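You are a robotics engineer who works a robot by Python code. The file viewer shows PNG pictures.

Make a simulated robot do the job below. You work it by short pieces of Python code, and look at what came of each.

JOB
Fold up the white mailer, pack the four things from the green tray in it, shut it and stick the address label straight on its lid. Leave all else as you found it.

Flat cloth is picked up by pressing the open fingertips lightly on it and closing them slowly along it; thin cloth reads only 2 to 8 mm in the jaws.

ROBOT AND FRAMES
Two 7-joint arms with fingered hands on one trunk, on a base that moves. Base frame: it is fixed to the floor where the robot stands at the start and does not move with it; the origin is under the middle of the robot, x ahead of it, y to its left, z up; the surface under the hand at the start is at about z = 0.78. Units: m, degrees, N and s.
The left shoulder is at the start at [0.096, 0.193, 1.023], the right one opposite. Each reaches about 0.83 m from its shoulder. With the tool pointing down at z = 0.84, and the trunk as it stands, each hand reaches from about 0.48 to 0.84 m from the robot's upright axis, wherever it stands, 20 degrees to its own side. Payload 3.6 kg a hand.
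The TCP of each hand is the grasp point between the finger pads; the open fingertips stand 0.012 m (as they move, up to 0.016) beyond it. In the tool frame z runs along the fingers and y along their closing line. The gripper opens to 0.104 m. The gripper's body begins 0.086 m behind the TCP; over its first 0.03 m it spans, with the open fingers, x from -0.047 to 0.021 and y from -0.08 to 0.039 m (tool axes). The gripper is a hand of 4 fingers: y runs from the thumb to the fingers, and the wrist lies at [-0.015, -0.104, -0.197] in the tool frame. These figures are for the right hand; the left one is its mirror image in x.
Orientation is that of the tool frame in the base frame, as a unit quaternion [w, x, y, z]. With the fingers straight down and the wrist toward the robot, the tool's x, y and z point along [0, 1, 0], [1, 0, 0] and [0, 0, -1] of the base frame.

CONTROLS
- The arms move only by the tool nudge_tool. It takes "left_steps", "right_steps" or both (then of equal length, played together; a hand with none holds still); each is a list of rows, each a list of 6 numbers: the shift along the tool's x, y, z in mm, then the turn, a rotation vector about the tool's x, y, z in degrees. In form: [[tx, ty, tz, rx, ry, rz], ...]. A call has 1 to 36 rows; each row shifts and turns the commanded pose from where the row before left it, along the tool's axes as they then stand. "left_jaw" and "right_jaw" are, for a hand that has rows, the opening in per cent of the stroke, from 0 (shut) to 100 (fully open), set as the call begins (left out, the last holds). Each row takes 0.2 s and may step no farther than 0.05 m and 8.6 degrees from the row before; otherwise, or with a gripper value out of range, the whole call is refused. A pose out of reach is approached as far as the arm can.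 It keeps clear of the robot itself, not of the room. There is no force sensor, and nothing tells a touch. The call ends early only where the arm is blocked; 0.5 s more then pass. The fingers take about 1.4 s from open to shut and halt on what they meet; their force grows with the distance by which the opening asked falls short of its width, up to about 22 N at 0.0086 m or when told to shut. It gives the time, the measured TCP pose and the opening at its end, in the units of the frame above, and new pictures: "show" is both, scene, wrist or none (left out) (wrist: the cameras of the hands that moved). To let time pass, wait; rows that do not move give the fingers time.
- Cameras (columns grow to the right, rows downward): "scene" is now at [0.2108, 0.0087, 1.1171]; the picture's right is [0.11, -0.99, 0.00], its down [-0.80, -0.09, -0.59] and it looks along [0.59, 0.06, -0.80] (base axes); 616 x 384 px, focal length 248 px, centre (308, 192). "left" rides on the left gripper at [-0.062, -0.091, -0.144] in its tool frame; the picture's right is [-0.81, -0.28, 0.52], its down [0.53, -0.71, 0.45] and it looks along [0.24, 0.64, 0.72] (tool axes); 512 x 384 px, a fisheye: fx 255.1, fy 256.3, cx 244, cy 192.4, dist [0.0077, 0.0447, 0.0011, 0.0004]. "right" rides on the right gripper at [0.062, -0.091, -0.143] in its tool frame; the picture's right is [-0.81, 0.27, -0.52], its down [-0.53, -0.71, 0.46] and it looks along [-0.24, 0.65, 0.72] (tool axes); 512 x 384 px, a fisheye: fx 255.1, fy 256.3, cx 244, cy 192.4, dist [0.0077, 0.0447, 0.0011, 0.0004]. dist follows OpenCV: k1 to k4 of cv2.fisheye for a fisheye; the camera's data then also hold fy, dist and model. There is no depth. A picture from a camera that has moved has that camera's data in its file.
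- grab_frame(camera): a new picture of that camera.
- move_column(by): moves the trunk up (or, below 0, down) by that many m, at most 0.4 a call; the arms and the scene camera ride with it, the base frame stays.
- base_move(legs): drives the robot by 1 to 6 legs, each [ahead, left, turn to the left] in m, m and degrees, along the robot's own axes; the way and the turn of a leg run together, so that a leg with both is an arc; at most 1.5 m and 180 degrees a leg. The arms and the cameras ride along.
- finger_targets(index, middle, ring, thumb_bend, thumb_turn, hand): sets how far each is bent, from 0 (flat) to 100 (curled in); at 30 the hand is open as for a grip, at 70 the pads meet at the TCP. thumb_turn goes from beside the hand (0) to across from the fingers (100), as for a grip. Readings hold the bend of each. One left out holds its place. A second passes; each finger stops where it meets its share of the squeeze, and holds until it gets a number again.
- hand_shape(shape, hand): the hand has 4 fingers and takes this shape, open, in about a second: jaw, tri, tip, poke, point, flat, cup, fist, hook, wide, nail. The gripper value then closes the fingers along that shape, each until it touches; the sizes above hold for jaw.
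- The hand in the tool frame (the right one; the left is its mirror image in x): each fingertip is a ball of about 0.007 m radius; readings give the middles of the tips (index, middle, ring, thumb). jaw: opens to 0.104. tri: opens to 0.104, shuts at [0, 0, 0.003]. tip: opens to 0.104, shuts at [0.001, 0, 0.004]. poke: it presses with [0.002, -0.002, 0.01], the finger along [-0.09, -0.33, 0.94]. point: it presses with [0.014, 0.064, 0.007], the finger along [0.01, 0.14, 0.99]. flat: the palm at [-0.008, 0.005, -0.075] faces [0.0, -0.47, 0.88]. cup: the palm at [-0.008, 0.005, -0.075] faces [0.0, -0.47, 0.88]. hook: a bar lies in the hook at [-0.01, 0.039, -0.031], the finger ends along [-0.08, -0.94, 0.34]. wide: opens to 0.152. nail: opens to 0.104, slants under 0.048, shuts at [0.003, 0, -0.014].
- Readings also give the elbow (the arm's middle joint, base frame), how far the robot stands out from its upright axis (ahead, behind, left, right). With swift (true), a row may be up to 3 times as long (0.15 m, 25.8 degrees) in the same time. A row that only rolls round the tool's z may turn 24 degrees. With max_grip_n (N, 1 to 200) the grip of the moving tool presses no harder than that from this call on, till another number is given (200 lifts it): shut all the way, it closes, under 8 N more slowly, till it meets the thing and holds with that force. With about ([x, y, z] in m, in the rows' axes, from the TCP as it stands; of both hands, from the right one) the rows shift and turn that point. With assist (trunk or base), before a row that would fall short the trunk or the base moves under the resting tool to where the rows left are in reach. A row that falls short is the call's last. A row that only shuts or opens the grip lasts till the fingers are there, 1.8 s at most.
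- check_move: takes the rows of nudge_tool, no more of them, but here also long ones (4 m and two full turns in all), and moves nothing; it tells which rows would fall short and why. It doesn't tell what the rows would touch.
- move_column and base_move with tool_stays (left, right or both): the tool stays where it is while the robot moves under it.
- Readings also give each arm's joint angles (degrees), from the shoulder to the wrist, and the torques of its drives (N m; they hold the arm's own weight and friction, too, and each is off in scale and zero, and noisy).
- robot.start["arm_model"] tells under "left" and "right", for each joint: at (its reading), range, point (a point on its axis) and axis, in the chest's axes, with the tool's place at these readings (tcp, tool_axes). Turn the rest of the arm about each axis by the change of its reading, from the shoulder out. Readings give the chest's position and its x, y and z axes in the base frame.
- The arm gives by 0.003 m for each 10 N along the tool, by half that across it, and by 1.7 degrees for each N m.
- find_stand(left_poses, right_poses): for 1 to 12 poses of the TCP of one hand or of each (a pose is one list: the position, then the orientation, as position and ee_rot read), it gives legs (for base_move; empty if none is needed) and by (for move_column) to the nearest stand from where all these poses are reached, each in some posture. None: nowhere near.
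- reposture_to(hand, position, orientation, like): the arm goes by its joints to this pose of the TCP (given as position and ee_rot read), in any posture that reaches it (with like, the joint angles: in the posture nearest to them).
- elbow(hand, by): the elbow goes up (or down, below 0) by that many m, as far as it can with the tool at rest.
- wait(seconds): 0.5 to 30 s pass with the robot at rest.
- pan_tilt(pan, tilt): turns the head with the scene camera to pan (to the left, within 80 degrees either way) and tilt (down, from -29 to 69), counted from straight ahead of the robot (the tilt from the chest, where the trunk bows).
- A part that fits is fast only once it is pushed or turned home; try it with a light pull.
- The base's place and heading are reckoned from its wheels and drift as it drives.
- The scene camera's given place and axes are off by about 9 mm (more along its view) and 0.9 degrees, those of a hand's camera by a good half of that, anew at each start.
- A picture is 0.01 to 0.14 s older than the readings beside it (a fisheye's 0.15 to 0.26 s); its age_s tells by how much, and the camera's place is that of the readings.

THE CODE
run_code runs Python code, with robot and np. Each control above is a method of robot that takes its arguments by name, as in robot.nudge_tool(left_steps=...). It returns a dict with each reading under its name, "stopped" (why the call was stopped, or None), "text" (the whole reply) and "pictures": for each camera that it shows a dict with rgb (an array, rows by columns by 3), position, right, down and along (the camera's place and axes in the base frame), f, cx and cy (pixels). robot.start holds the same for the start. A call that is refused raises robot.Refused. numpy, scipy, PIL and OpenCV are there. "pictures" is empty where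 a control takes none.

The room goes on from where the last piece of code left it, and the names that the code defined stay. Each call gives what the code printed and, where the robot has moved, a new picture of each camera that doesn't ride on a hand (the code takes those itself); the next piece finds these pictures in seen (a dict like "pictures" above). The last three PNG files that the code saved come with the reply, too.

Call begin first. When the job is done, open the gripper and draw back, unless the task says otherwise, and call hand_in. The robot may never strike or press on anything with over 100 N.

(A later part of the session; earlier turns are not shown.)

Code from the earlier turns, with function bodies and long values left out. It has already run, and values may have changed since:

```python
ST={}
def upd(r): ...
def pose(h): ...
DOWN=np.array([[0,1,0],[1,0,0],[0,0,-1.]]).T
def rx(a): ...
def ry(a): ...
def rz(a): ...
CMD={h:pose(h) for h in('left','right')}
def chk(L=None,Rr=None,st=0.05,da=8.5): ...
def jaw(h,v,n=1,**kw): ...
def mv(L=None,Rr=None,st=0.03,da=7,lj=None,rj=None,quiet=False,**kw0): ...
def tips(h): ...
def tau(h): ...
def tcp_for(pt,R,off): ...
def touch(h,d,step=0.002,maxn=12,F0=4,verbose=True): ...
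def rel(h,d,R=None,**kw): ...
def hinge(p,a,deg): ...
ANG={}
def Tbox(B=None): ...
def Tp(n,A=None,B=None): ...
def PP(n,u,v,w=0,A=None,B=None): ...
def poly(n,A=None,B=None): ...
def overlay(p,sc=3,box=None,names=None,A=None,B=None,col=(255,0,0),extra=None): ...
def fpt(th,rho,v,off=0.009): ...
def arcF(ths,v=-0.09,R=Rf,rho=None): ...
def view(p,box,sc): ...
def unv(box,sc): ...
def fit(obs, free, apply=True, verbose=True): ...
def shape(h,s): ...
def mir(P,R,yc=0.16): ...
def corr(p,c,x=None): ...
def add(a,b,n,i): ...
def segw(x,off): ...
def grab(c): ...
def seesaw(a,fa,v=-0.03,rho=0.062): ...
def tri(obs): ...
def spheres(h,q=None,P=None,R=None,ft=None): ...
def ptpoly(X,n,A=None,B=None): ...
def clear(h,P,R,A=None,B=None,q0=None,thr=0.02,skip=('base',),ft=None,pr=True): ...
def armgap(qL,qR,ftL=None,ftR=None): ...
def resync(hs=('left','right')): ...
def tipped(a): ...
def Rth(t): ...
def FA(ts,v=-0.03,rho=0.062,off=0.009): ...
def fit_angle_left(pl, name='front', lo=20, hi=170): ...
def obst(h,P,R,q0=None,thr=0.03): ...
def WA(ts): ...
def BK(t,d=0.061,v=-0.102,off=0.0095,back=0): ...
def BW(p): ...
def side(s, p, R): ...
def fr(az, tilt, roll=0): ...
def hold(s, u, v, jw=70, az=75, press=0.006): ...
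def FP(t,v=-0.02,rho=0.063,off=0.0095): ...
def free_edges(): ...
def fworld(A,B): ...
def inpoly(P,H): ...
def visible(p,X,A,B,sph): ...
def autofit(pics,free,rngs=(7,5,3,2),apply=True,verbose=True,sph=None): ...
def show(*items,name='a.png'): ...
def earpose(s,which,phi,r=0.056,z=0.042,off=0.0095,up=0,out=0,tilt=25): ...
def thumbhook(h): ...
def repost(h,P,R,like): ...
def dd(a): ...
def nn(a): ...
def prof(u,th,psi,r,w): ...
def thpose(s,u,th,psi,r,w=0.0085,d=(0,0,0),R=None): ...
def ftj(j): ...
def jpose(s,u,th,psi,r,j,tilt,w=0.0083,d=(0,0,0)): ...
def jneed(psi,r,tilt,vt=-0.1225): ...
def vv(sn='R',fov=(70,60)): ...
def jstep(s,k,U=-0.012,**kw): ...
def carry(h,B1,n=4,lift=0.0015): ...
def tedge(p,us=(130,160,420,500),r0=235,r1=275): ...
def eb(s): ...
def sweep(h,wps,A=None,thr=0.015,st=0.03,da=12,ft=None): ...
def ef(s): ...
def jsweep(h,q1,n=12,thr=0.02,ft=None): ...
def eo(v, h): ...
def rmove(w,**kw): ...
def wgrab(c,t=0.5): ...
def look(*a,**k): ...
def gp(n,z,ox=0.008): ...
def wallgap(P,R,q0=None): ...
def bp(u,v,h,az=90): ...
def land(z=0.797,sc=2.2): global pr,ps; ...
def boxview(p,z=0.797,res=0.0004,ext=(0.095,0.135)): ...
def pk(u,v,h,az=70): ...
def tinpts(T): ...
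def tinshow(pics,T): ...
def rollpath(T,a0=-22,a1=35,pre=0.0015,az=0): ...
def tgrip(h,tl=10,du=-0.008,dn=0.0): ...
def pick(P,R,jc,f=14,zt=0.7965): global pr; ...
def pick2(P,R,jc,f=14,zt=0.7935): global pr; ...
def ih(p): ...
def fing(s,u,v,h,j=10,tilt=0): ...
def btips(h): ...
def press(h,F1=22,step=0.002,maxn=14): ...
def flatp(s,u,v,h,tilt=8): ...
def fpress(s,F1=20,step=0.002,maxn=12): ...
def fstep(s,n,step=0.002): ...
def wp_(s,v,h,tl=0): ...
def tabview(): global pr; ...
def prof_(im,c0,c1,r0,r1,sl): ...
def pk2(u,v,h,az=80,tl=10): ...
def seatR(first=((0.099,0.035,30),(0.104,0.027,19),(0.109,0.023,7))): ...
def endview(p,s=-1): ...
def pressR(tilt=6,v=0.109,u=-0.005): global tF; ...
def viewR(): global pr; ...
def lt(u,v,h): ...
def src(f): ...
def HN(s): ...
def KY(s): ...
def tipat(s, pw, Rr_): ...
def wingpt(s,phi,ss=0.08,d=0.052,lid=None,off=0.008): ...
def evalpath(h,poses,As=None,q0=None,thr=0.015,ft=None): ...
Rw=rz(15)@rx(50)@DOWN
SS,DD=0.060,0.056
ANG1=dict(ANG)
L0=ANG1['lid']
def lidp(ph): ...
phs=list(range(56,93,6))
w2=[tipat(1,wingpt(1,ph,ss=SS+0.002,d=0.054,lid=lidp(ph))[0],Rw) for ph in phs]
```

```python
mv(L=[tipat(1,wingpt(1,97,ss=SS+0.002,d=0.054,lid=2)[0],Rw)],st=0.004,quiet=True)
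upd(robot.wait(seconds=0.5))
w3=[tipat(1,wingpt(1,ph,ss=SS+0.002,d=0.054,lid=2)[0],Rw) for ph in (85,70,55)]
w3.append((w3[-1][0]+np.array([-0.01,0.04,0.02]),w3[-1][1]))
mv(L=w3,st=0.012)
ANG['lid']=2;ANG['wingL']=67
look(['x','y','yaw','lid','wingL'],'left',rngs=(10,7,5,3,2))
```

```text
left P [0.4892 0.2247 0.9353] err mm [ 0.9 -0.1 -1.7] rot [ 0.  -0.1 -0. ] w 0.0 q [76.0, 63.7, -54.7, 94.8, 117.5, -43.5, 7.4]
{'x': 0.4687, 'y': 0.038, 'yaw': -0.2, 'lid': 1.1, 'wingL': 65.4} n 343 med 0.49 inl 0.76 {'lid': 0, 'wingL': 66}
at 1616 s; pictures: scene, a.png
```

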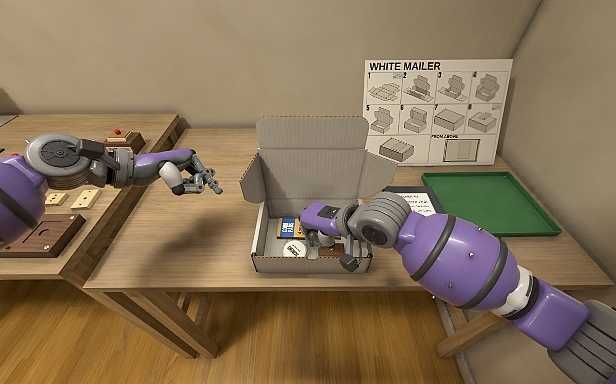

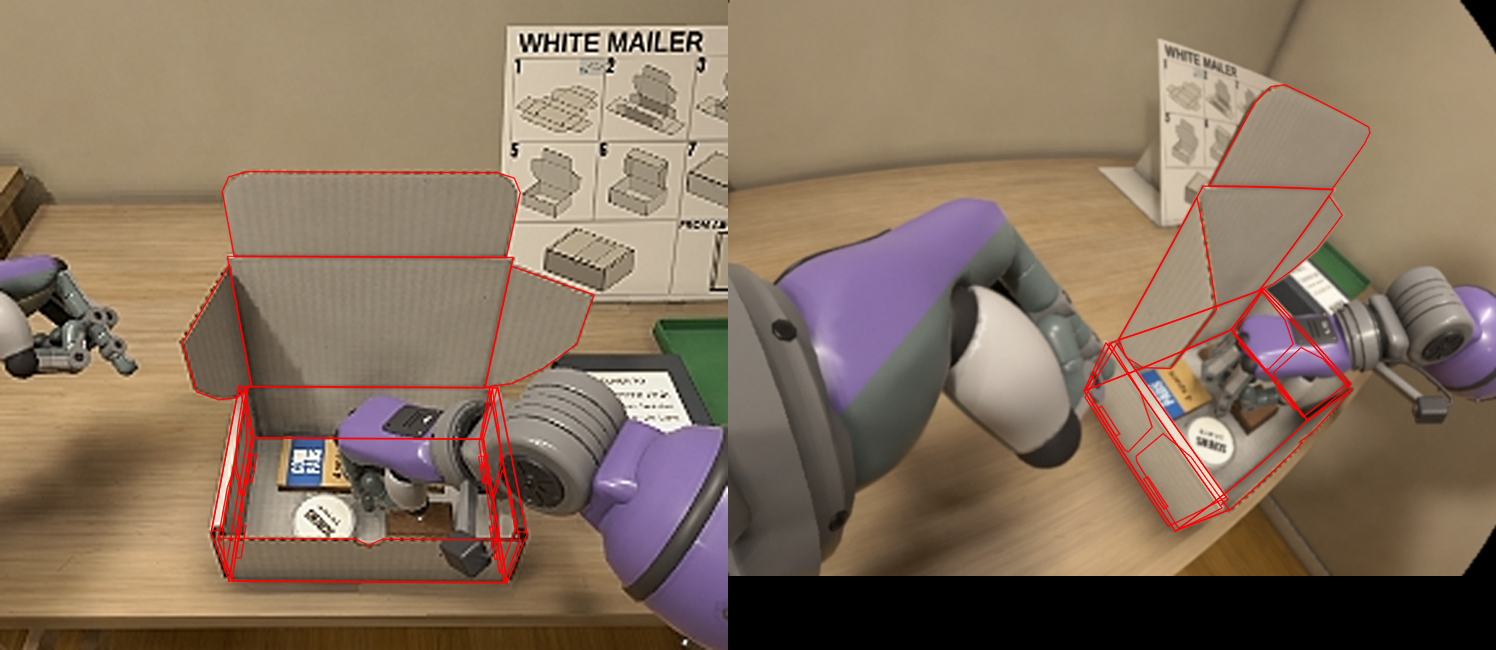

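```python
print(ST['stands out'],ST['left_elbow'])
P,R=CMD['right']
mv(Rr=[(P+[0,0,0.02],R)],st=0.005,quiet=True)
rmove([(P+[0,0,0.12],R),(P+[-0.05,-0.10,0.19],R)])
shape('right','poke'); print(ST['right_fingertips'])
HP=[-0.010,-0.003]
for az,tl in [(20,18),(35,18),(45,18),(35,22)]:
    Rh2=rz(az)@ry(-tl)@DOWN
    A=dict(ANG);A['lid']=10;A['wingR']=97
    qh=evalpath('left',[tipat(1,BW(HP+[0.006]),Rh2)],[A],thr=0.025)
for Rw2 in [rz(15)@rx(50)@DOWN, rz(5)@rx(45)@DOWN]:
    pp=[wingpt(-1,ph,ss=0.06,d=0.056,lid=l) for ph,l in [(-6,1),(20,8),(55,8),(97,1)]]
    poses=[tipat(-1,p,Rw2) for p,A in pp]
    qs=evalpath('right',poses,[A for p,A in pp])
    print([wallgap(P_,R_,q) for (P_,R_),q in zip(poses,qs)], armgap(qh[0],qs[-1]))
```

```text
[0.592, 0.26, 0.533, 0.419] [0.1606, 0.5116, 1.0717]
right P [ 0.4196 -0.0616  0.9794] err mm [ 1.6 -0.1  1. ] rot [-0.1 -0.3 -0. ] w 0.0 q [74.9, 56.0, -40.9, 128.0, 70.5, -65.6, 9.1]
right extent y -0.467
[[0.0017, -0.0005, 0.0026], [-0.0092, -0.0041, -0.0468], [-0.025, -0.0074, -0.0553], [0.0061, -0.0026, -0.0415]]
0 [ 64  31 -72 113  -3 -62  62] 0.0001 {('cuff', 'front'): 16, ('palm', 'front'): 10, ('thumb0', 'front'): 4, ('thumb', 'front'): 11} {'index-table': -1}
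0 [ 65  36 -69 111  11 -47  45] 0.0 {('cuff', 'front'): 12, ('palm', 'front'): 13, ('thumb0', 'front'): 11, ('thumb', 'front'): 17} {'index-table': -1}
0 [ 67  38 -69 108  25 -37  30] 0.0 {('cuff', 'front'): 12, ('cuff', 'fearL'): 21, ('cuff', 'sideL'): 22, ('cuff', 'topL'): 17, ('cuff', 'inL'): 17, ('palm', 'front'): 17, ('thumb0', 'front'): 17, ('thumb', 'front'): 23} {'index-table': -1}
0 [ 59  36 -65 111   6 -43  45] 0.0002 {('cuff', 'front'): 6, ('cuff', 'fearL'): 20, ('cuff', 'sideL'): 23, ('cuff', 'topL'): 19, ('cuff', 'inL'): 19, ('palm', 'front'): 6, ('thumb0', 'front'): 7, ('thumb', 'front'): 14} {'index-table': -1}
0 [ 71  44 -34  76 101 -59   6] 0.0001 {('index', 'wingR'): -3} {}
1 [ 65  49 -33  85 102 -56   9] 0.0 {('index', 'wingR'): -2} {}
2 [ 60  52 -33  95 100 -51  13] 0.0 {('index', 'wingR'): 0} {}
3 [ 61  51 -36 100  94 -48  22] 0.0 {('index', 'wingR'): 2} {}
[(np.float64(-0.411), array([ 71.,  44., -34.,  76., 101., -59.,   6.]), np.float64(0.0001)), (np.float64(-0.431), array([ 65.,  49., -33.,  85., 102., -56.,   9.]), np.float64(0.0)), (np.float64(-0.443), array([ 60.,  52., -33.,  95., 100., -51.,  13.]), np.float64(0.0)), (np.float64(-0.438), array([ 61.,  51., -36., 100.,  94., -48.,  22.]), np.float64(0.0))] (100, 'palm', 'index')
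0 [ 67  48 -34  89  86 -51  25] 0.0 {('index', 'wingR'): -3, ('thumb', 'wingR'): 10} {}
1 [ 61  53 -33  98  85 -48  29] 0.0 {('index', 'wingR'): -3} {}
2 [ 57  56 -33 106  81 -45  35] 0.0 {('index', 'wingR'): -1} {}
3 [ 58  53 -36 111  72 -46  45] 0.0 {('index', 'wingR'): 2} {}
[(np.float64(-0.428), array([ 67.,  48., -34.,  89.,  86., -51.,  25.]), np.float64(0.0)), (np.float64(-0.446), array([ 61.,  53., -33.,  98.,  85., -48.,  29.]), np.float64(0.0)), (np.float64(-0.456), array([ 57.,  56., -33., 106.,  81., -45.,  35.]), np.float64(0.0)), (np.float64(-0.446), array([ 58.,  53., -36., 111.,  72., -46.,  45.]), np.float64(0.0))] (99, 'palm', 'index')
at 1621 s; pictures: scene
```

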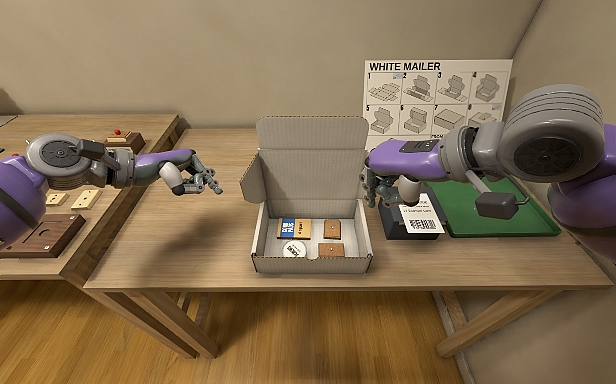

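```python
Rh2=rz(50)@ry(-16)@DOWN
HP=[-0.006,-0.004]
wl=[tipat(1,BW([-0.04,0.17,0.17]),Rw),tipat(1,BW([-0.04,0.06,0.17]),Rh2),tipat(1,BW(HP+[0.11]),Rh2),tipat(1,BW(HP+[0.03]),Rh2)]
p0,A0=wingpt(-1,-8,ss=0.06,d=0.056)
Rb=Tbox()[:3,:3]
wr=[tipat(-1,p0+Rb@[-0.09,-0.05,0.06],Rw),tipat(-1,p0+Rb@[-0.02,-0.05,0.04],Rw),tipat(-1,p0+Rb@[0.005,-0.035,0.01],Rw)]
sweep('right',wr); rmove(wr)
sweep('left',wl); print(chk(L=wl)['text'][:40])
```

```text
sweep {} {} (293, 'index', 'index') [ 74.  46. -35.  70. 106. -63.   1.]
right P [ 0.5592 -0.1606  0.9258] err mm [ 1.   0.7 -1.9] rot [0. 0. 0.] w 0.0 q [73.7, 45.2, -34.2, 70.0, 105.0, -63.2, 0.9]
right extent y -0.445
sweep {'middle-wingL': 14, 'ring-wingL': 7} {} (183, 'middle', 'index') [ 75.  39. -72. 108.  38. -38.  23.]
every row is in reach
left fingertips at the last pose, as now bent (base frame): [[0.461, 0.037, 0.81], [0.458, 0.057, 0.857], [0.468, 0.071, 0.864], [0.449, 0.046, 0.852]]
every row is in reach
left fingertips at
at 1625 s; pictures: scene
```

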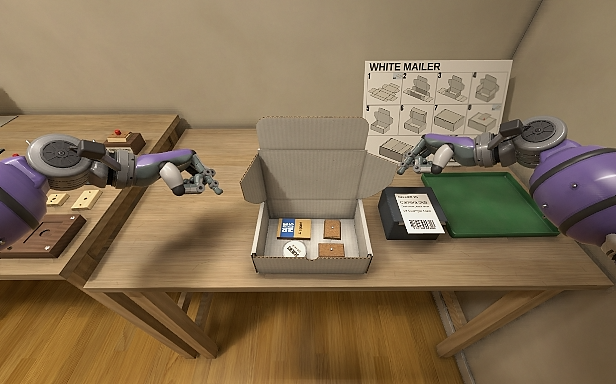

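```python
wl=[tipat(1,BW([-0.065,0.17,0.17]),Rw),tipat(1,BW([-0.065,0.05,0.17]),Rh2),tipat(1,BW(HP+[0.11]),Rh2),tipat(1,BW(HP+[0.03]),Rh2)]
o,ob=sweep('left',wl)
if not o or min(o.values())>8:
    mv(L=wl)
    mv(L=[tipat(1,BW(HP+[0.013]),Rh2)],st=0.008,quiet=True)
    print(btips('left')[0])
    press('left',F1=7,step=0.002,maxn=8)
    print(ST['left_bend'],ST['left_fingertips'][0])
    look(['x','y','yaw','lid','wingL','wingR'],'right')
```

```text
sweep {} {} (183, 'middle', 'index') [ 75.  39. -72. 108.  38. -39.  22.]
left P [0.4645 0.0371 0.8128] err mm [ 2.8 -1.1 -1.2] rot [ 0.  -0.1  0. ] w 0.0 q [74.7, 38.6, -71.5, 107.3, 38.2, -38.3, 21.7]
[-0.0082 -0.0012  0.0113]
dz -0.9 F [ 0.5 -0.6  0.6] idx [-0.0008  0.0081] mid [0.0201 0.0543]
dz 0.9 F [ 2.1 -2.   3.2] idx [-0.0004  0.0078] mid [0.0205 0.054 ]
dz 2.8 F [ 2.8 -1.4  5.1] idx [-0.0008  0.0081] mid [0.0202 0.0539]
dz 4.8 F [ 1.5  1.2 10.7] idx [-0.0008  0.0081] mid [0.0204 0.0538]
[71.0, 93.0, 95.0, 100.0, 100.0] [-0.0023, 0.0004, 0.0024]
{'x': 0.4697, 'y': 0.0374, 'yaw': -0.0, 'lid': 1.3, 'wingL': 64.5, 'wingR': 7.6} n 370 med 0.38 inl 0.84 {'lid': 0, 'wingL': 38, 'wingR': 66}
at 1634 s; pictures: scene, a.png
```

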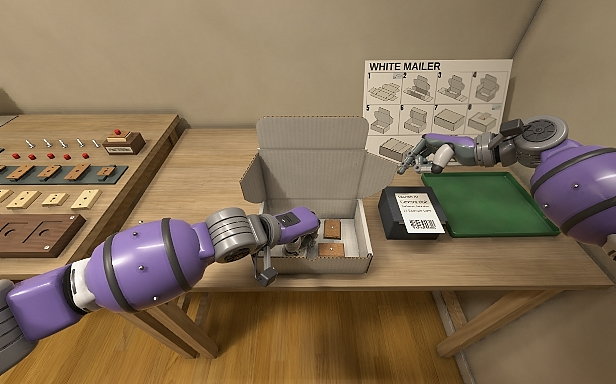

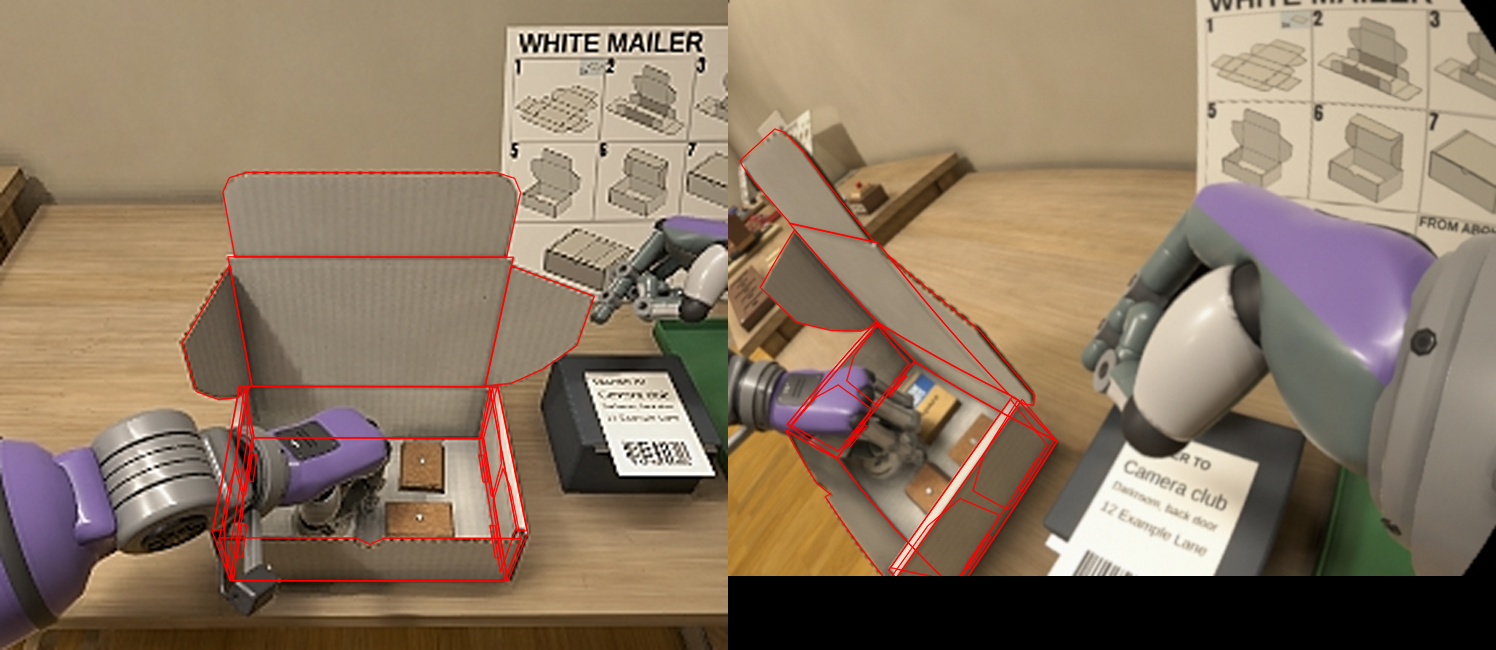

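```python
L0=ANG['lid']
mv(Rr=[tipat(-1,wingpt(-1,-5,ss=SS,d=DD)[0],Rw)],st=0.01,quiet=True)
phs=list(range(4,61,8))
w2=[tipat(-1,wingpt(-1,ph,ss=SS,d=DD,lid=lidp(ph))[0],Rw) for ph in phs]
rmove(w2,st=0.008)
ANG['lid']=lidp(60);ANG['wingR']=55
look(['x','y','yaw','lid','wingR'],'right',rngs=(10,7,5,3,2))
print(btips('right')[0],btips('left')[0],ST['left_bend'])
```

```text
right P [ 0.4895 -0.1075  0.9088] err mm [ 0.7 -0.3 -1.2] rot [ 0.  -0.1 -0.1] w 0.0 q [60.9, 52.8, -34.9, 94.4, 101.0, -50.5, 13.1]
right extent y -0.458
{'x': 0.469, 'y': 0.038, 'yaw': -0.6, 'lid': 8.4, 'wingR': 59.1} n 337 med 0.45 inl 0.83 {'lid': 0, 'wingR': 54}
[ 0.0162 -0.1452  0.1288] [-0.0058 -0.0048  0.0088] [69.0, 93.0, 95.0, 100.0, 100.0]
at 1643 s; pictures: scene, a.png
```

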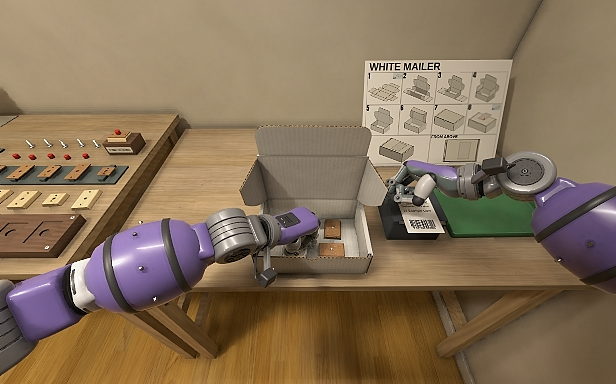

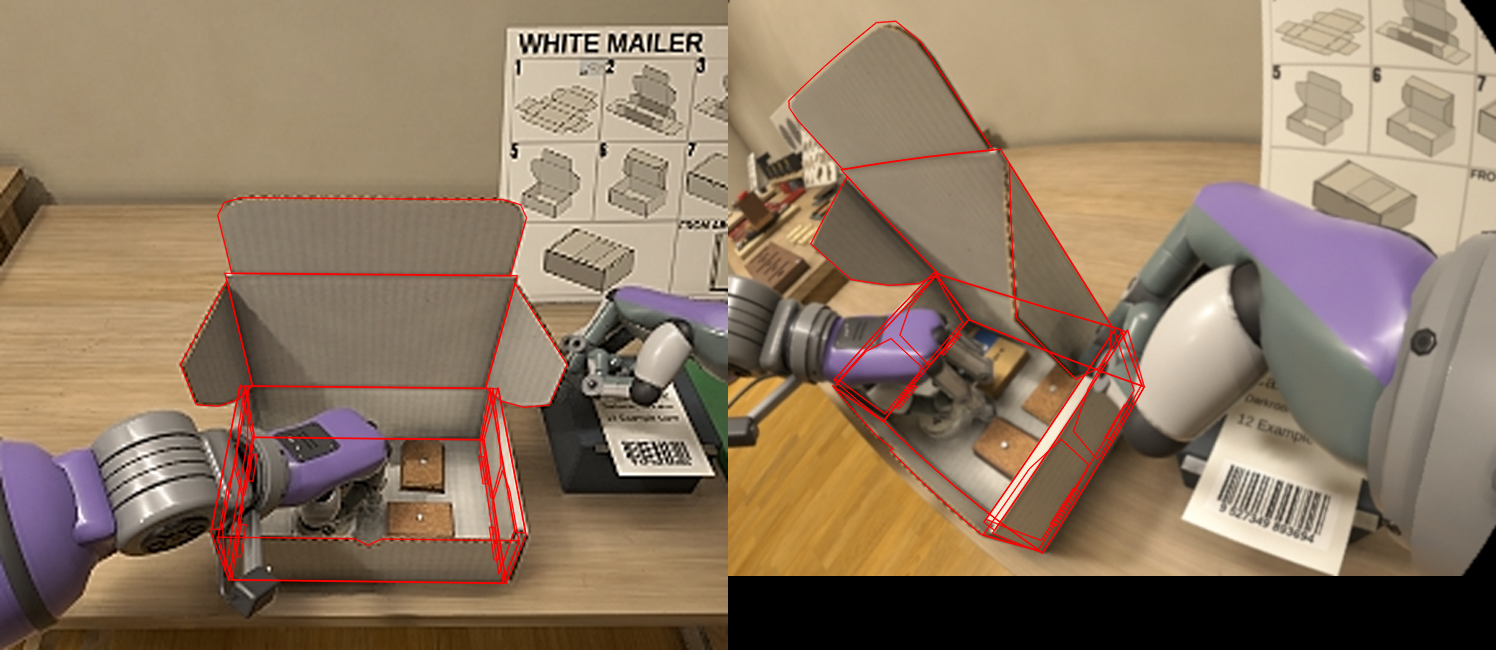

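```python
phs=list(range(62,93,6))
w2=[tipat(-1,wingpt(-1,ph,ss=SS+0.002,d=0.054,lid=lidp(ph))[0],Rw) for ph in phs]+[tipat(-1,wingpt(-1,96,ss=SS+0.002,d=0.054,lid=2)[0],Rw)]
rmove(w2,st=0.008)
ANG['lid']=2.5;ANG['wingR']=94
look(['x','y','yaw','lid','wingR'],'right',rngs=(10,7,5,3,2))
print(btips('right')[0],btips('left')[0],ST['left_bend'])
```

```text
right P [ 0.4821 -0.0763  0.9151] err mm [ 0.2 -2.3 -1.2] rot [ 0.1 -0.2  0.1] w 0.0 q [61.6, 52.0, -37.1, 99.9, 94.8, -47.7, 21.5]
right extent y -0.457
{'x': 0.4691, 'y': 0.0377, 'yaw': -0.6, 'lid': 2.1, 'wingR': 91.9} n 325 med 0.38 inl 0.89 {'lid': 0, 'wingR': 50}
[ 0.0075 -0.1129  0.1365] [-0.0059 -0.0043  0.0088] [69.0, 93.0, 95.0, 100.0, 100.0]
at 1648 s; pictures: scene, a.png
```

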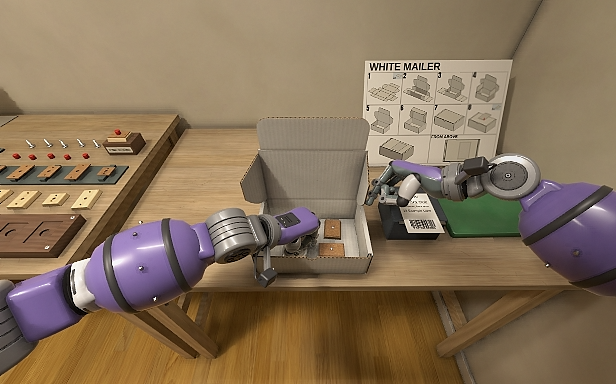

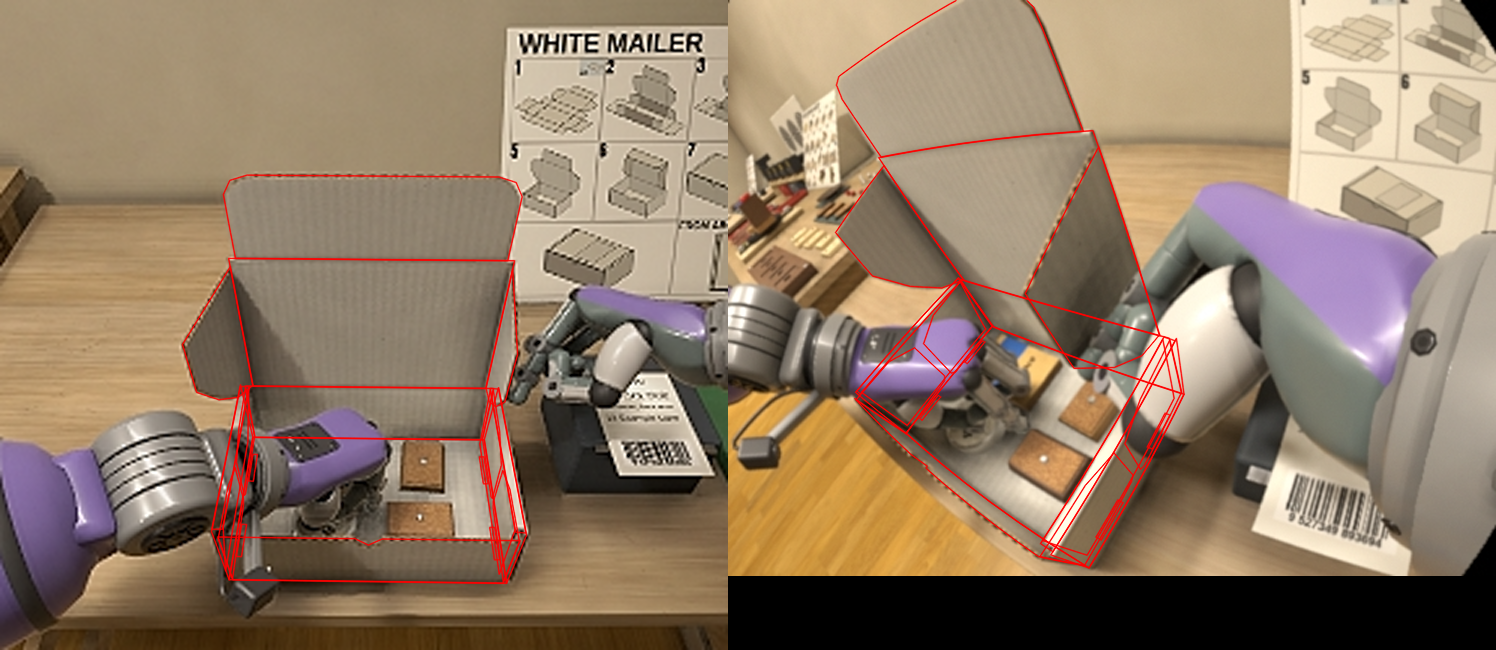

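```python
P,R=CMD['right']
mv(Rr=[(P+[0.004,0.005,0.001],R)],st=0.004,quiet=True)
upd(robot.wait(seconds=0.5))
w3=[tipat(-1,wingpt(-1,ph,ss=SS+0.004,d=0.050,lid=2)[0],Rw) for ph in (85,70,55)]
w3.append((w3[-1][0]+np.array([-0.01,-0.04,0.03]),w3[-1][1]))
rmove(w3,st=0.012)
ANG['lid']=2;ANG['wingR']=65
look(['x','y','yaw','lid','wingR','wingL','tuck'],'right',rngs=(10,7,5,3,2))
```

```text
right P [ 0.4891 -0.1455  0.9473] err mm [-0.5  2.  -1.9] rot [-0.2 -0.1  0.2] w 0.0 q [62.7, 57.8, -31.7, 94.0, 106.6, -54.8, 12.0]
right extent y -0.473
{'x': 0.469, 'y': 0.0375, 'yaw': -0.4, 'lid': -0.2, 'wingR': 67.2, 'wingL': 65.4, 'tuck': 2.0} n 365 med 0.39 inl 0.84 {'lid': 0, 'wingR': 69, 'wingL': 40, 'tuck': 49}
at 1654 s; pictures: scene, a.png
```

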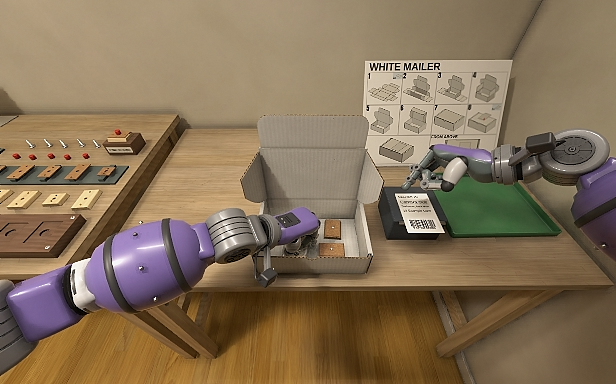

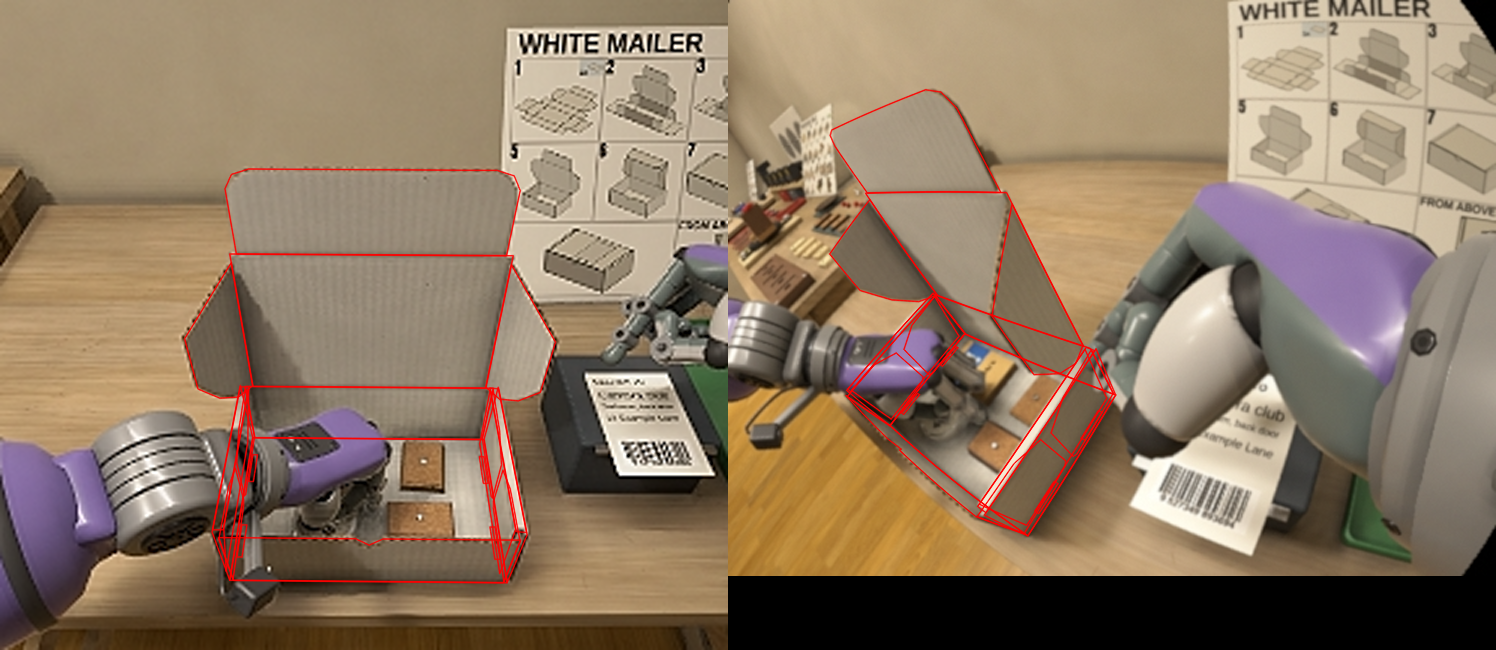

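```python
def tuckpose(ph,th,v=-0.05,d=0.056,lid=None,az=0,out=0):
    A=dict(ANG); A['tuck']=ph
    if lid is not None: A['lid']=lid
    p=PP('tuck',0.295+d+out,v,0,A=A)
    R=Tbox()[:3,:3]@ry(-th)@rz(az)@DOWN
    return (p-R@np.array([0,0,0.0035]),R),A
print(tuckpose(90,70)[0])
pp=[tuckpose(ph,th,lid=2) for ph,th in [(2,5),(20,18),(40,32),(60,46),(80,60),(100,72)]]
qs=evalpath('right',[p for p,A in pp],[A for p,A in pp],ft=ftj(3))
print([armgap(ST['left_joint angles'],q,ftR=ftj(3)) for q in qs])
print([wallgap(p[0],p[1],q)[0] for (p,A),q in zip(pp,qs)])
```

```text
(array([ 0.481 , -0.0126,  1.0019]), array([[ 0.0073,  0.342 ,  0.9397],
       [ 1.    , -0.0025, -0.0068],
       [ 0.    ,  0.9397, -0.342 ]]))
0 [107  28 -61 106  46 -99  62] 0.0 {('index', 'tuck'): 1, ('middle', 'tuck'): 1, ('ring', 'tuck'): 2, ('thumb', 'tuck'): 1} {}
1 [104  33 -65 121  32 -98  70] 0.0 {('index', 'tuck'): 0, ('middle', 'tuck'): 0, ('ring', 'tuck'): 2, ('thumb', 'tuck'): 0} {}
2 [ 99  36 -72 132  12 -98  77] 0.0 {('index', 'tuck'): 0, ('middle', 'tuck'): 0, ('ring', 'tuck'): 2, ('thumb', 'tuck'): 0} {}
3 [ 93  38 -83 136 -13 -97  83] 0.0 {('index', 'tuck'): 0, ('middle', 'tuck'): 0, ('ring', 'tuck'): 2, ('thumb', 'tuck'): 0} {}
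4 [ 88  38 -93 132 -40 -95  89] 0.0 {('index', 'tuck'): 0, ('middle', 'tuck'): 0, ('ring', 'tuck'): 2, ('thumb', 'tuck'): 0} {}
5 [  84   37 -100  123  -59  -95   97] 0.0 {('index', 'tuck'): -1, ('middle', 'tuck'): -1, ('ring', 'tuck'): 2, ('thumb', 'tuck'): -1} {}
[(171, 'palm', 'thumb'), (160, 'palm', 'thumb'), (139, 'wrist', 'cam'), (103, 'wrist', 'cam'), (55, 'cam', 'cam'), (11, 'cam', 'cam')]
[np.float64(-0.332), np.float64(-0.353), np.float64(-0.367), np.float64(-0.374), np.float64(-0.375), np.float64(-0.369)]
at 1654 s; pictures: none, as the robot has not moved
```

```python
print([j['range'] for j in robot.start['arm_model']['right']['joints']] if 'joints' in robot.start['arm_model']['right'] else robot.start['arm_model']['right'].keys())
def tuckpose(ph,th,v=-0.02,d=0.057,lid=None,roll=30,out=0):
    A=dict(ANG); A['tuck']=ph
    if lid is not None: A['lid']=lid
    p=PP('tuck',0.295+d+out,v,0,A=A)
    R=Tbox()[:3,:3]@ry(-th)@rx(roll)@DOWN
    return (p-R@np.array([0,0,0.0035]),R),A
pp=[tuckpose(ph,th,lid=2) for ph,th in [(2,5),(20,18),(40,34),(60,50),(80,65),(100,80)]]
qs=evalpath('right',[p for p,A in pp],[A for p,A in pp],ft=ftj(3))
print([armgap(ST['left_joint angles'],q,ftR=ftj(3)) for q in qs])
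print([wallgap(p[0],p[1],q)[0] for (p,A),q in zip(pp,qs)])
```

```text
dict_keys(['at', 'range', 'point', 'axis', 'slides', 'tcp', 'tool_axes'])
0 [ 95  37 -51 111  53 -75  71] 0.0 {('index', 'tuck'): 1, ('middle', 'tuck'): 1, ('ring', 'tuck'): 2, ('thumb', 'tuck'): 1} {}
1 [ 88  41 -52 123  37 -69  76] 0.0 {('index', 'tuck'): 1, ('middle', 'tuck'): 0, ('ring', 'tuck'): 1, ('thumb', 'tuck'): 0} {}
2 [ 77  45 -53 132  12 -61  81] 0.0 {('index', 'tuck'): 1, ('middle', 'tuck'): 0, ('ring', 'tuck'): 0, ('thumb', 'tuck'): 0} {}
3 [ 62  45 -54 134 -19 -50  86] 0.0 {('index', 'tuck'): 1, ('middle', 'tuck'): -1, ('ring', 'tuck'): -1, ('thumb', 'tuck'): 0} {}
4 [ 46  40 -48 127 -54 -35  99] 0.0 {('index', 'tuck'): 1, ('middle', 'tuck'): -2, ('ring', 'tuck'): -2, ('thumb', 'tuck'): 0} {}
5 [  40   35  -46  115 -104  -32  136] 0.0 {('index', 'tuck'): 1, ('middle', 'tuck'): -2, ('ring', 'tuck'): -3, ('thumb', 'tuck'): 0} {}
[(163, 'palm', 'thumb'), (153, 'palm', 'thumb'), (137, 'palm', 'thumb'), (117, 'palm', 'thumb'), (88, 'cam', 'cam'), (60, 'cam', 'cam')]
[np.float64(-0.374), np.float64(-0.395), np.float64(-0.409), np.float64(-0.41), np.float64(-0.392), np.float64(-0.369)]
at 1654 s; pictures: none, as the robot has not moved
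```

```python
print(robot.start['arm_model']['right']['range'])
pp=[tuckpose(ph,th,lid=2) for ph,th in [(2,5),(20,17),(40,31),(60,45),(80,58),(100,70)]]
qs=evalpath('right',[p for p,A in pp],[A for p,A in pp],ft=ftj(3))
P,R=CMD['right']
rmove([(P+[-0.02,-0.04,0.06],R)])
shape('right','jaw'); jaw('right',35,max_grip_n=8)
pre=tuckpose(ANG['tuck'],5,out=0.045)[0]
w=[(np.array([0.48,-0.16,1.11]),pre[1]),pre]
o,ob=sweep('right',w)
if not o: rmove(w)
look(['x','y','yaw','lid','tuck'],'right')
```

```text
[[-66.0, 170.0], [-23.0, 147.0], [-147.0, 147.0], [2.0, 144.0], [-164.0, 164.0], [-115.0, 115.0], [-172.0, 172.0]]
0 [ 95  37 -51 111  53 -75  71] 0.0 {('index', 'tuck'): 1, ('middle', 'tuck'): 1, ('ring', 'tuck'): 2, ('thumb', 'tuck'): 1} {}
1 [ 89  41 -52 123  39 -70  76] 0.0 {('index', 'tuck'): 1, ('middle', 'tuck'): 0, ('ring', 'tuck'): 0, ('thumb', 'tuck'): 0} {}
2 [ 79  44 -53 132  17 -63  80] 0.0001 {('index', 'tuck'): 1, ('middle', 'tuck'): -1, ('ring', 'tuck'): -1, ('thumb', 'tuck'): 0} {}
3 [ 66  45 -54 135 -10 -54  84] 0.0 {('index', 'tuck'): 1, ('middle', 'tuck'): -2, ('ring', 'tuck'): -2, ('thumb', 'tuck'): 0} {}
4 [ 52  43 -52 131 -39 -41  93] 0.0 {('index', 'tuck'): 1, ('middle', 'tuck'): -3, ('ring', 'tuck'): -4, ('thumb', 'tuck'): -1} {}
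5 [ 40  37 -44 122 -75 -29 112] 0.0 {('index', 'tuck'): 1, ('middle', 'tuck'): -4, ('ring', 'tuck'): -6, ('thumb', 'tuck'): -1} {}
right P [ 0.4695 -0.186   1.0088] err mm [-0.1  1.5 -0.4] rot [-0.2 -0.1  0.2] w 0.0 q [63.5, 65.4, -26.0, 96.7, 113.2, -60.4, 13.6]
right extent y -0.498
sweep {} {} (195, 'cuff', 'thumb') [101.  35. -49. 107.  57. -80.  69.]
right P [0.5339 0.0159 1.1033] err mm [-1.4  0.6 -3.1] rot [ 0.  -0.  -0.2] w 0.0369 q [99.6, 34.4, -48.2, 108.4, 56.6, -80.1, 69.6]
right extent y -0.378
{'x': 0.4694, 'y': 0.0377, 'yaw': -0.6, 'lid': -0.7, 'tuck': 1.0} n 305 med 0.28 inl 0.89 {'lid': 0, 'tuck': 50}
at 1662 s; pictures: scene, a.png
```

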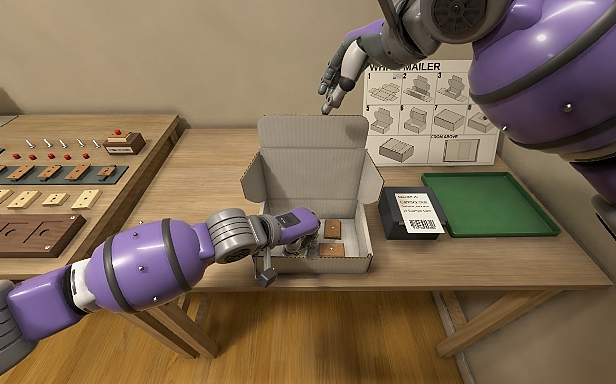

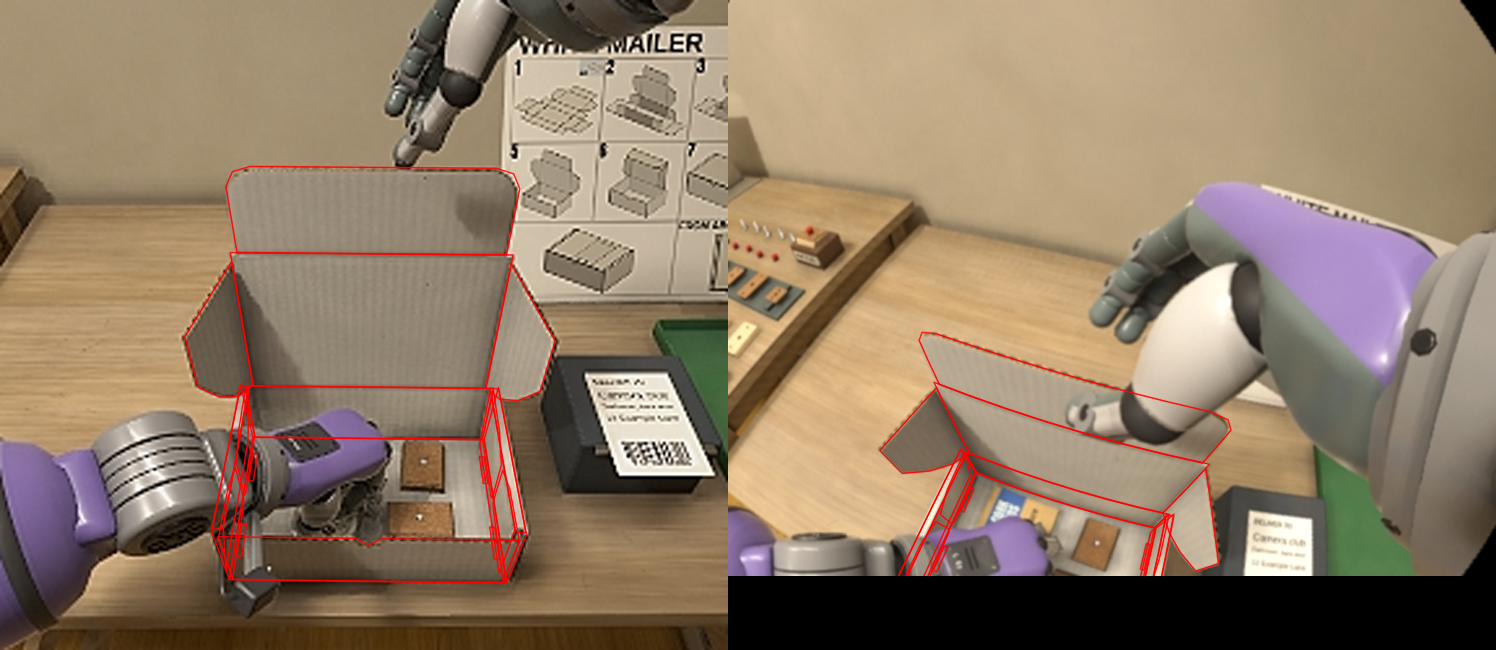

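```python
shape('right','tip'); jaw('right',30,max_grip_n=8)
print(ST['right_fingertips'],ST['right_bend'])
g=tuckpose(ANG['tuck'],5)[0]
evalpath('right',[g])
```

```text
[[0.0003, 0.0213, 0.0042], [-0.0094, -0.0046, -0.047], [-0.0248, -0.0074, -0.0549], [0.0007, -0.0229, 0.003]] [58.0, 93.0, 95.0, 59.0, 100.0]
0 [ 95  35 -50 108  53 -76  69] 0.0 {('index', 'tuck'): 13, ('middle', 'tuck'): 8, ('ring', 'tuck'): -1, ('thumb', 'tuck'): 14} {}
at 1665 s; pictures: scene
```

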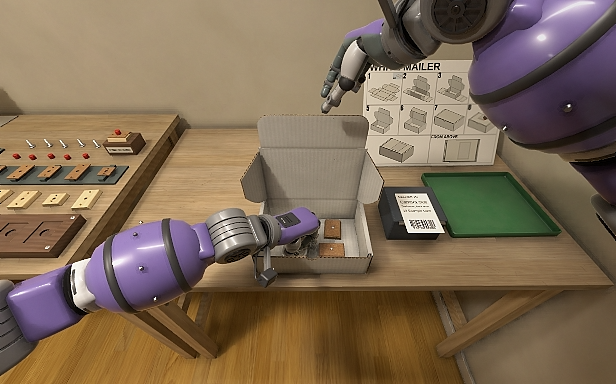

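```python
TK=dict(v=-0.04,d=0.058,roll=15)
TH_=lambda ph: np.interp(ph,[0,100],[5,70])
pp=[tuckpose(ph,TH_(ph),lid=2,**TK) for ph in (2,20,40,60,80,100)]
qs=evalpath('right',[p for p,A in pp],[A for p,A in pp])
print([armgap(ST['left_joint angles'],q) for q in qs])
```

```text
0 [102  34 -56 110  49 -88  68] 0.0001 {('index', 'tuck'): 13, ('ring', 'tuck'): 11, ('thumb', 'tuck'): 14} {}
1 [ 97  39 -58 123  36 -85  74] 0.0 {('index', 'tuck'): 13, ('ring', 'tuck'): 11, ('thumb', 'tuck'): 14} {}
2 [ 90  42 -63 134  15 -81  79] 0.0 {('index', 'tuck'): 13, ('ring', 'tuck'): 12, ('thumb', 'tuck'): 13} {}
3 [ 82  44 -69 138 -10 -77  84] 0.0 {('index', 'tuck'): 12, ('ring', 'tuck'): 13, ('thumb', 'tuck'): 12} {}
4 [ 72  45 -75 135 -38 -71  91] 0.0 {('index', 'tuck'): 11, ('ring', 'tuck'): 14, ('thumb', 'tuck'): 11} {}
5 [ 66  44 -78 126 -64 -67 103] 0.0 {('index', 'tuck'): 10, ('ring', 'tuck'): 15, ('thumb', 'tuck'): 10} {}
[(166, 'palm', 'thumb'), (154, 'palm', 'thumb'), (136, 'palm', 'thumb'), (116, 'palm', 'thumb'), (89, 'cam', 'cam'), (48, 'cam', 'cam')]
at 1665 s; pictures: none, as the robot has not moved
```

```python
t0=ANG['tuck']
rmove([tuckpose(t0,5,out=0.04,**TK)[0]],st=0.015)
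mv(Rr=[tuckpose(t0,5,**TK)[0]],st=0.01,quiet=True)
jaw('right',0,max_grip_n=8)
print(ST['right_width'],ST['right_fingertips'],btips('right')[[0,3]])
L0=ANG['lid']
w=[tuckpose(ph,TH_(ph),lid=L0+min(2,ph/10),**TK)[0] for ph in range(8,49,8)]
rmove(w,st=0.008,da=5)
ANG['tuck']=48;ANG['lid']=L0+2
look(['x','y','yaw','lid','tuck'],'right',rngs=(10,7,5,3,2))
print(ST['right_width'],ST['right_fingertips'])
```

```text
right P [ 0.538  -0.0048  1.1018] err mm [-1.1 -0.8 -1. ] rot [-0.3  0.2 -0.1] w 0.0308 q [107.0, 31.7, -54.2, 105.1, 54.0, -91.0, 64.8]
right extent y -0.362
0.0026 [[0.0022, 0.0035, 0.0044], [-0.0095, -0.0044, -0.0478], [-0.0244, -0.0065, -0.0566], [0.0002, -0.0117, 0.0021]] [[ 0.0756 -0.0395  0.2754]
 [ 0.0603 -0.042   0.2758]]
right P [ 0.49   -0.0043  1.046 ] err mm [-0.  -0.8  4.9] rot [ 0.1 -0.3 -0. ] w 0.0013 q [88.5, 43.5, -65.2, 136.3, 6.6, -79.9, 81.3]
right extent y -0.411
{'x': 0.4698, 'y': 0.0371, 'yaw': -0.4, 'lid': 13.0, 'tuck': 8.9} n 232 med 0.47 inl 0.82 {'lid': 0, 'tuck': 52}
0.0013 [[0.0017, 0.0052, 0.0045], [-0.0084, -0.0021, -0.059], [-0.0251, -0.0037, -0.0657], [0.0014, -0.0081, 0.0017]]
at 1675 s; pictures: scene, a.png
```

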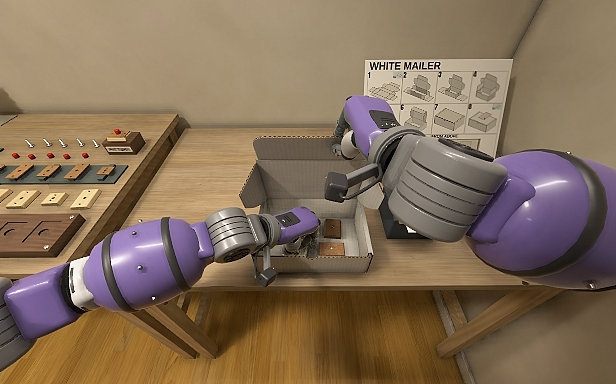

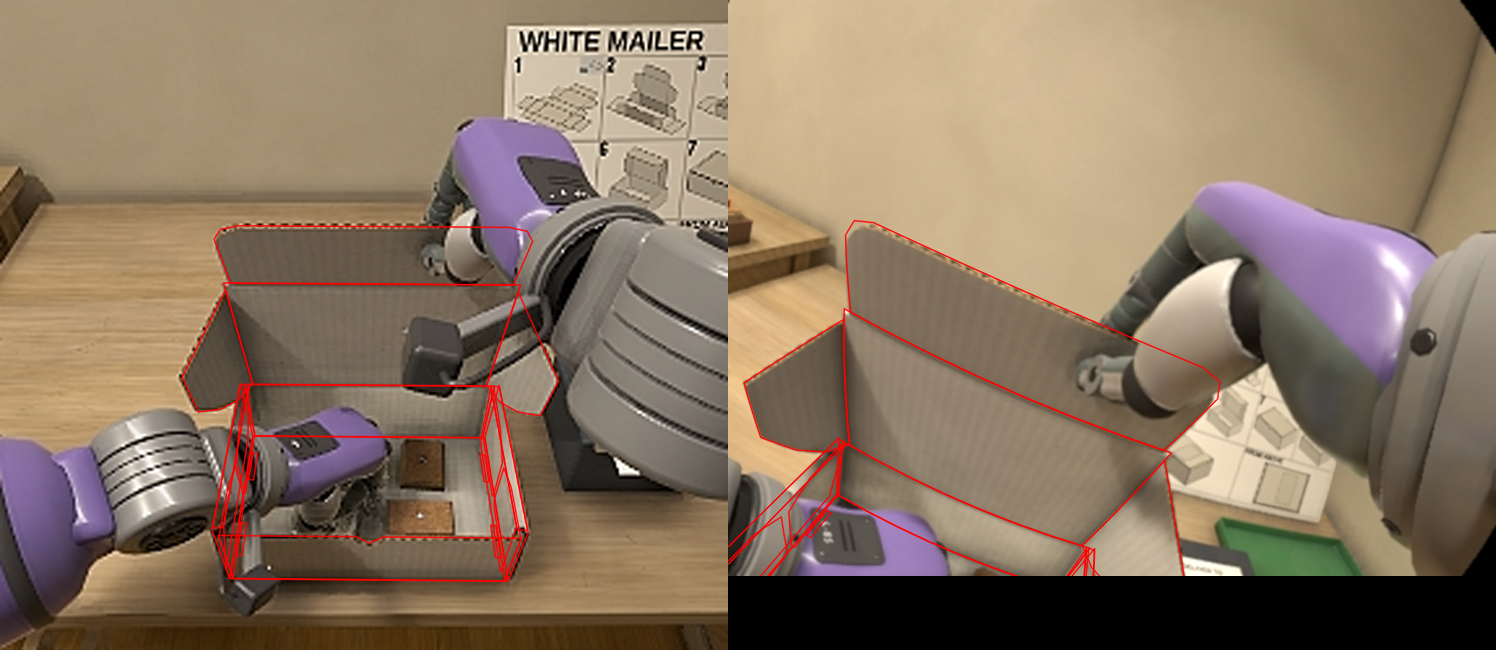

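```python
print(btips('right'))
P,R=CMD['right']
mv(Rr=[(P+[0.002,0,0.007],R)],st=0.004,quiet=True)
jaw('right',25)
ANG['lid']=1;ANG['tuck']=2
rmove([tuckpose(2,20,out=0.002,**TK)[0]],st=0.008,da=5)
look(['x','y','yaw','lid','tuck'],'right',rngs=(10,7,5,3,2))
print(ST['right_fingertips'],btips('right'))
```

```text
[[ 0.0265 -0.0387  0.2634]
 [-0.0144 -0.0647  0.3064]
 [-0.017  -0.0826  0.3072]
 [ 0.0142 -0.0397  0.2576]]
right P [ 0.5322 -0.0046  1.0648] err mm [-0.5 -0.3  0.4] rot [-0.2  0.3 -0. ] w 0.026 q [98.4, 38.1, -59.2, 119.5, 34.8, -81.0, 72.1]
right extent y -0.39
{'x': 0.4696, 'y': 0.0375, 'yaw': -0.5, 'lid': 1.8, 'tuck': 4.9} n 285 med 0.31 inl 0.89 {'lid': 0, 'tuck': 58}
[[-0.0005, 0.0198, 0.0025], [-0.0087, -0.0039, -0.0472], [-0.0249, -0.0065, -0.0549], [-0.0011, -0.021, 0.0033]] [[ 0.0823 -0.0412  0.2882]
 [ 0.0444 -0.0619  0.3232]
 [ 0.0409 -0.0796  0.3254]
 [ 0.0443 -0.0416  0.2734]]
at 1680 s; pictures: scene, a.png
```

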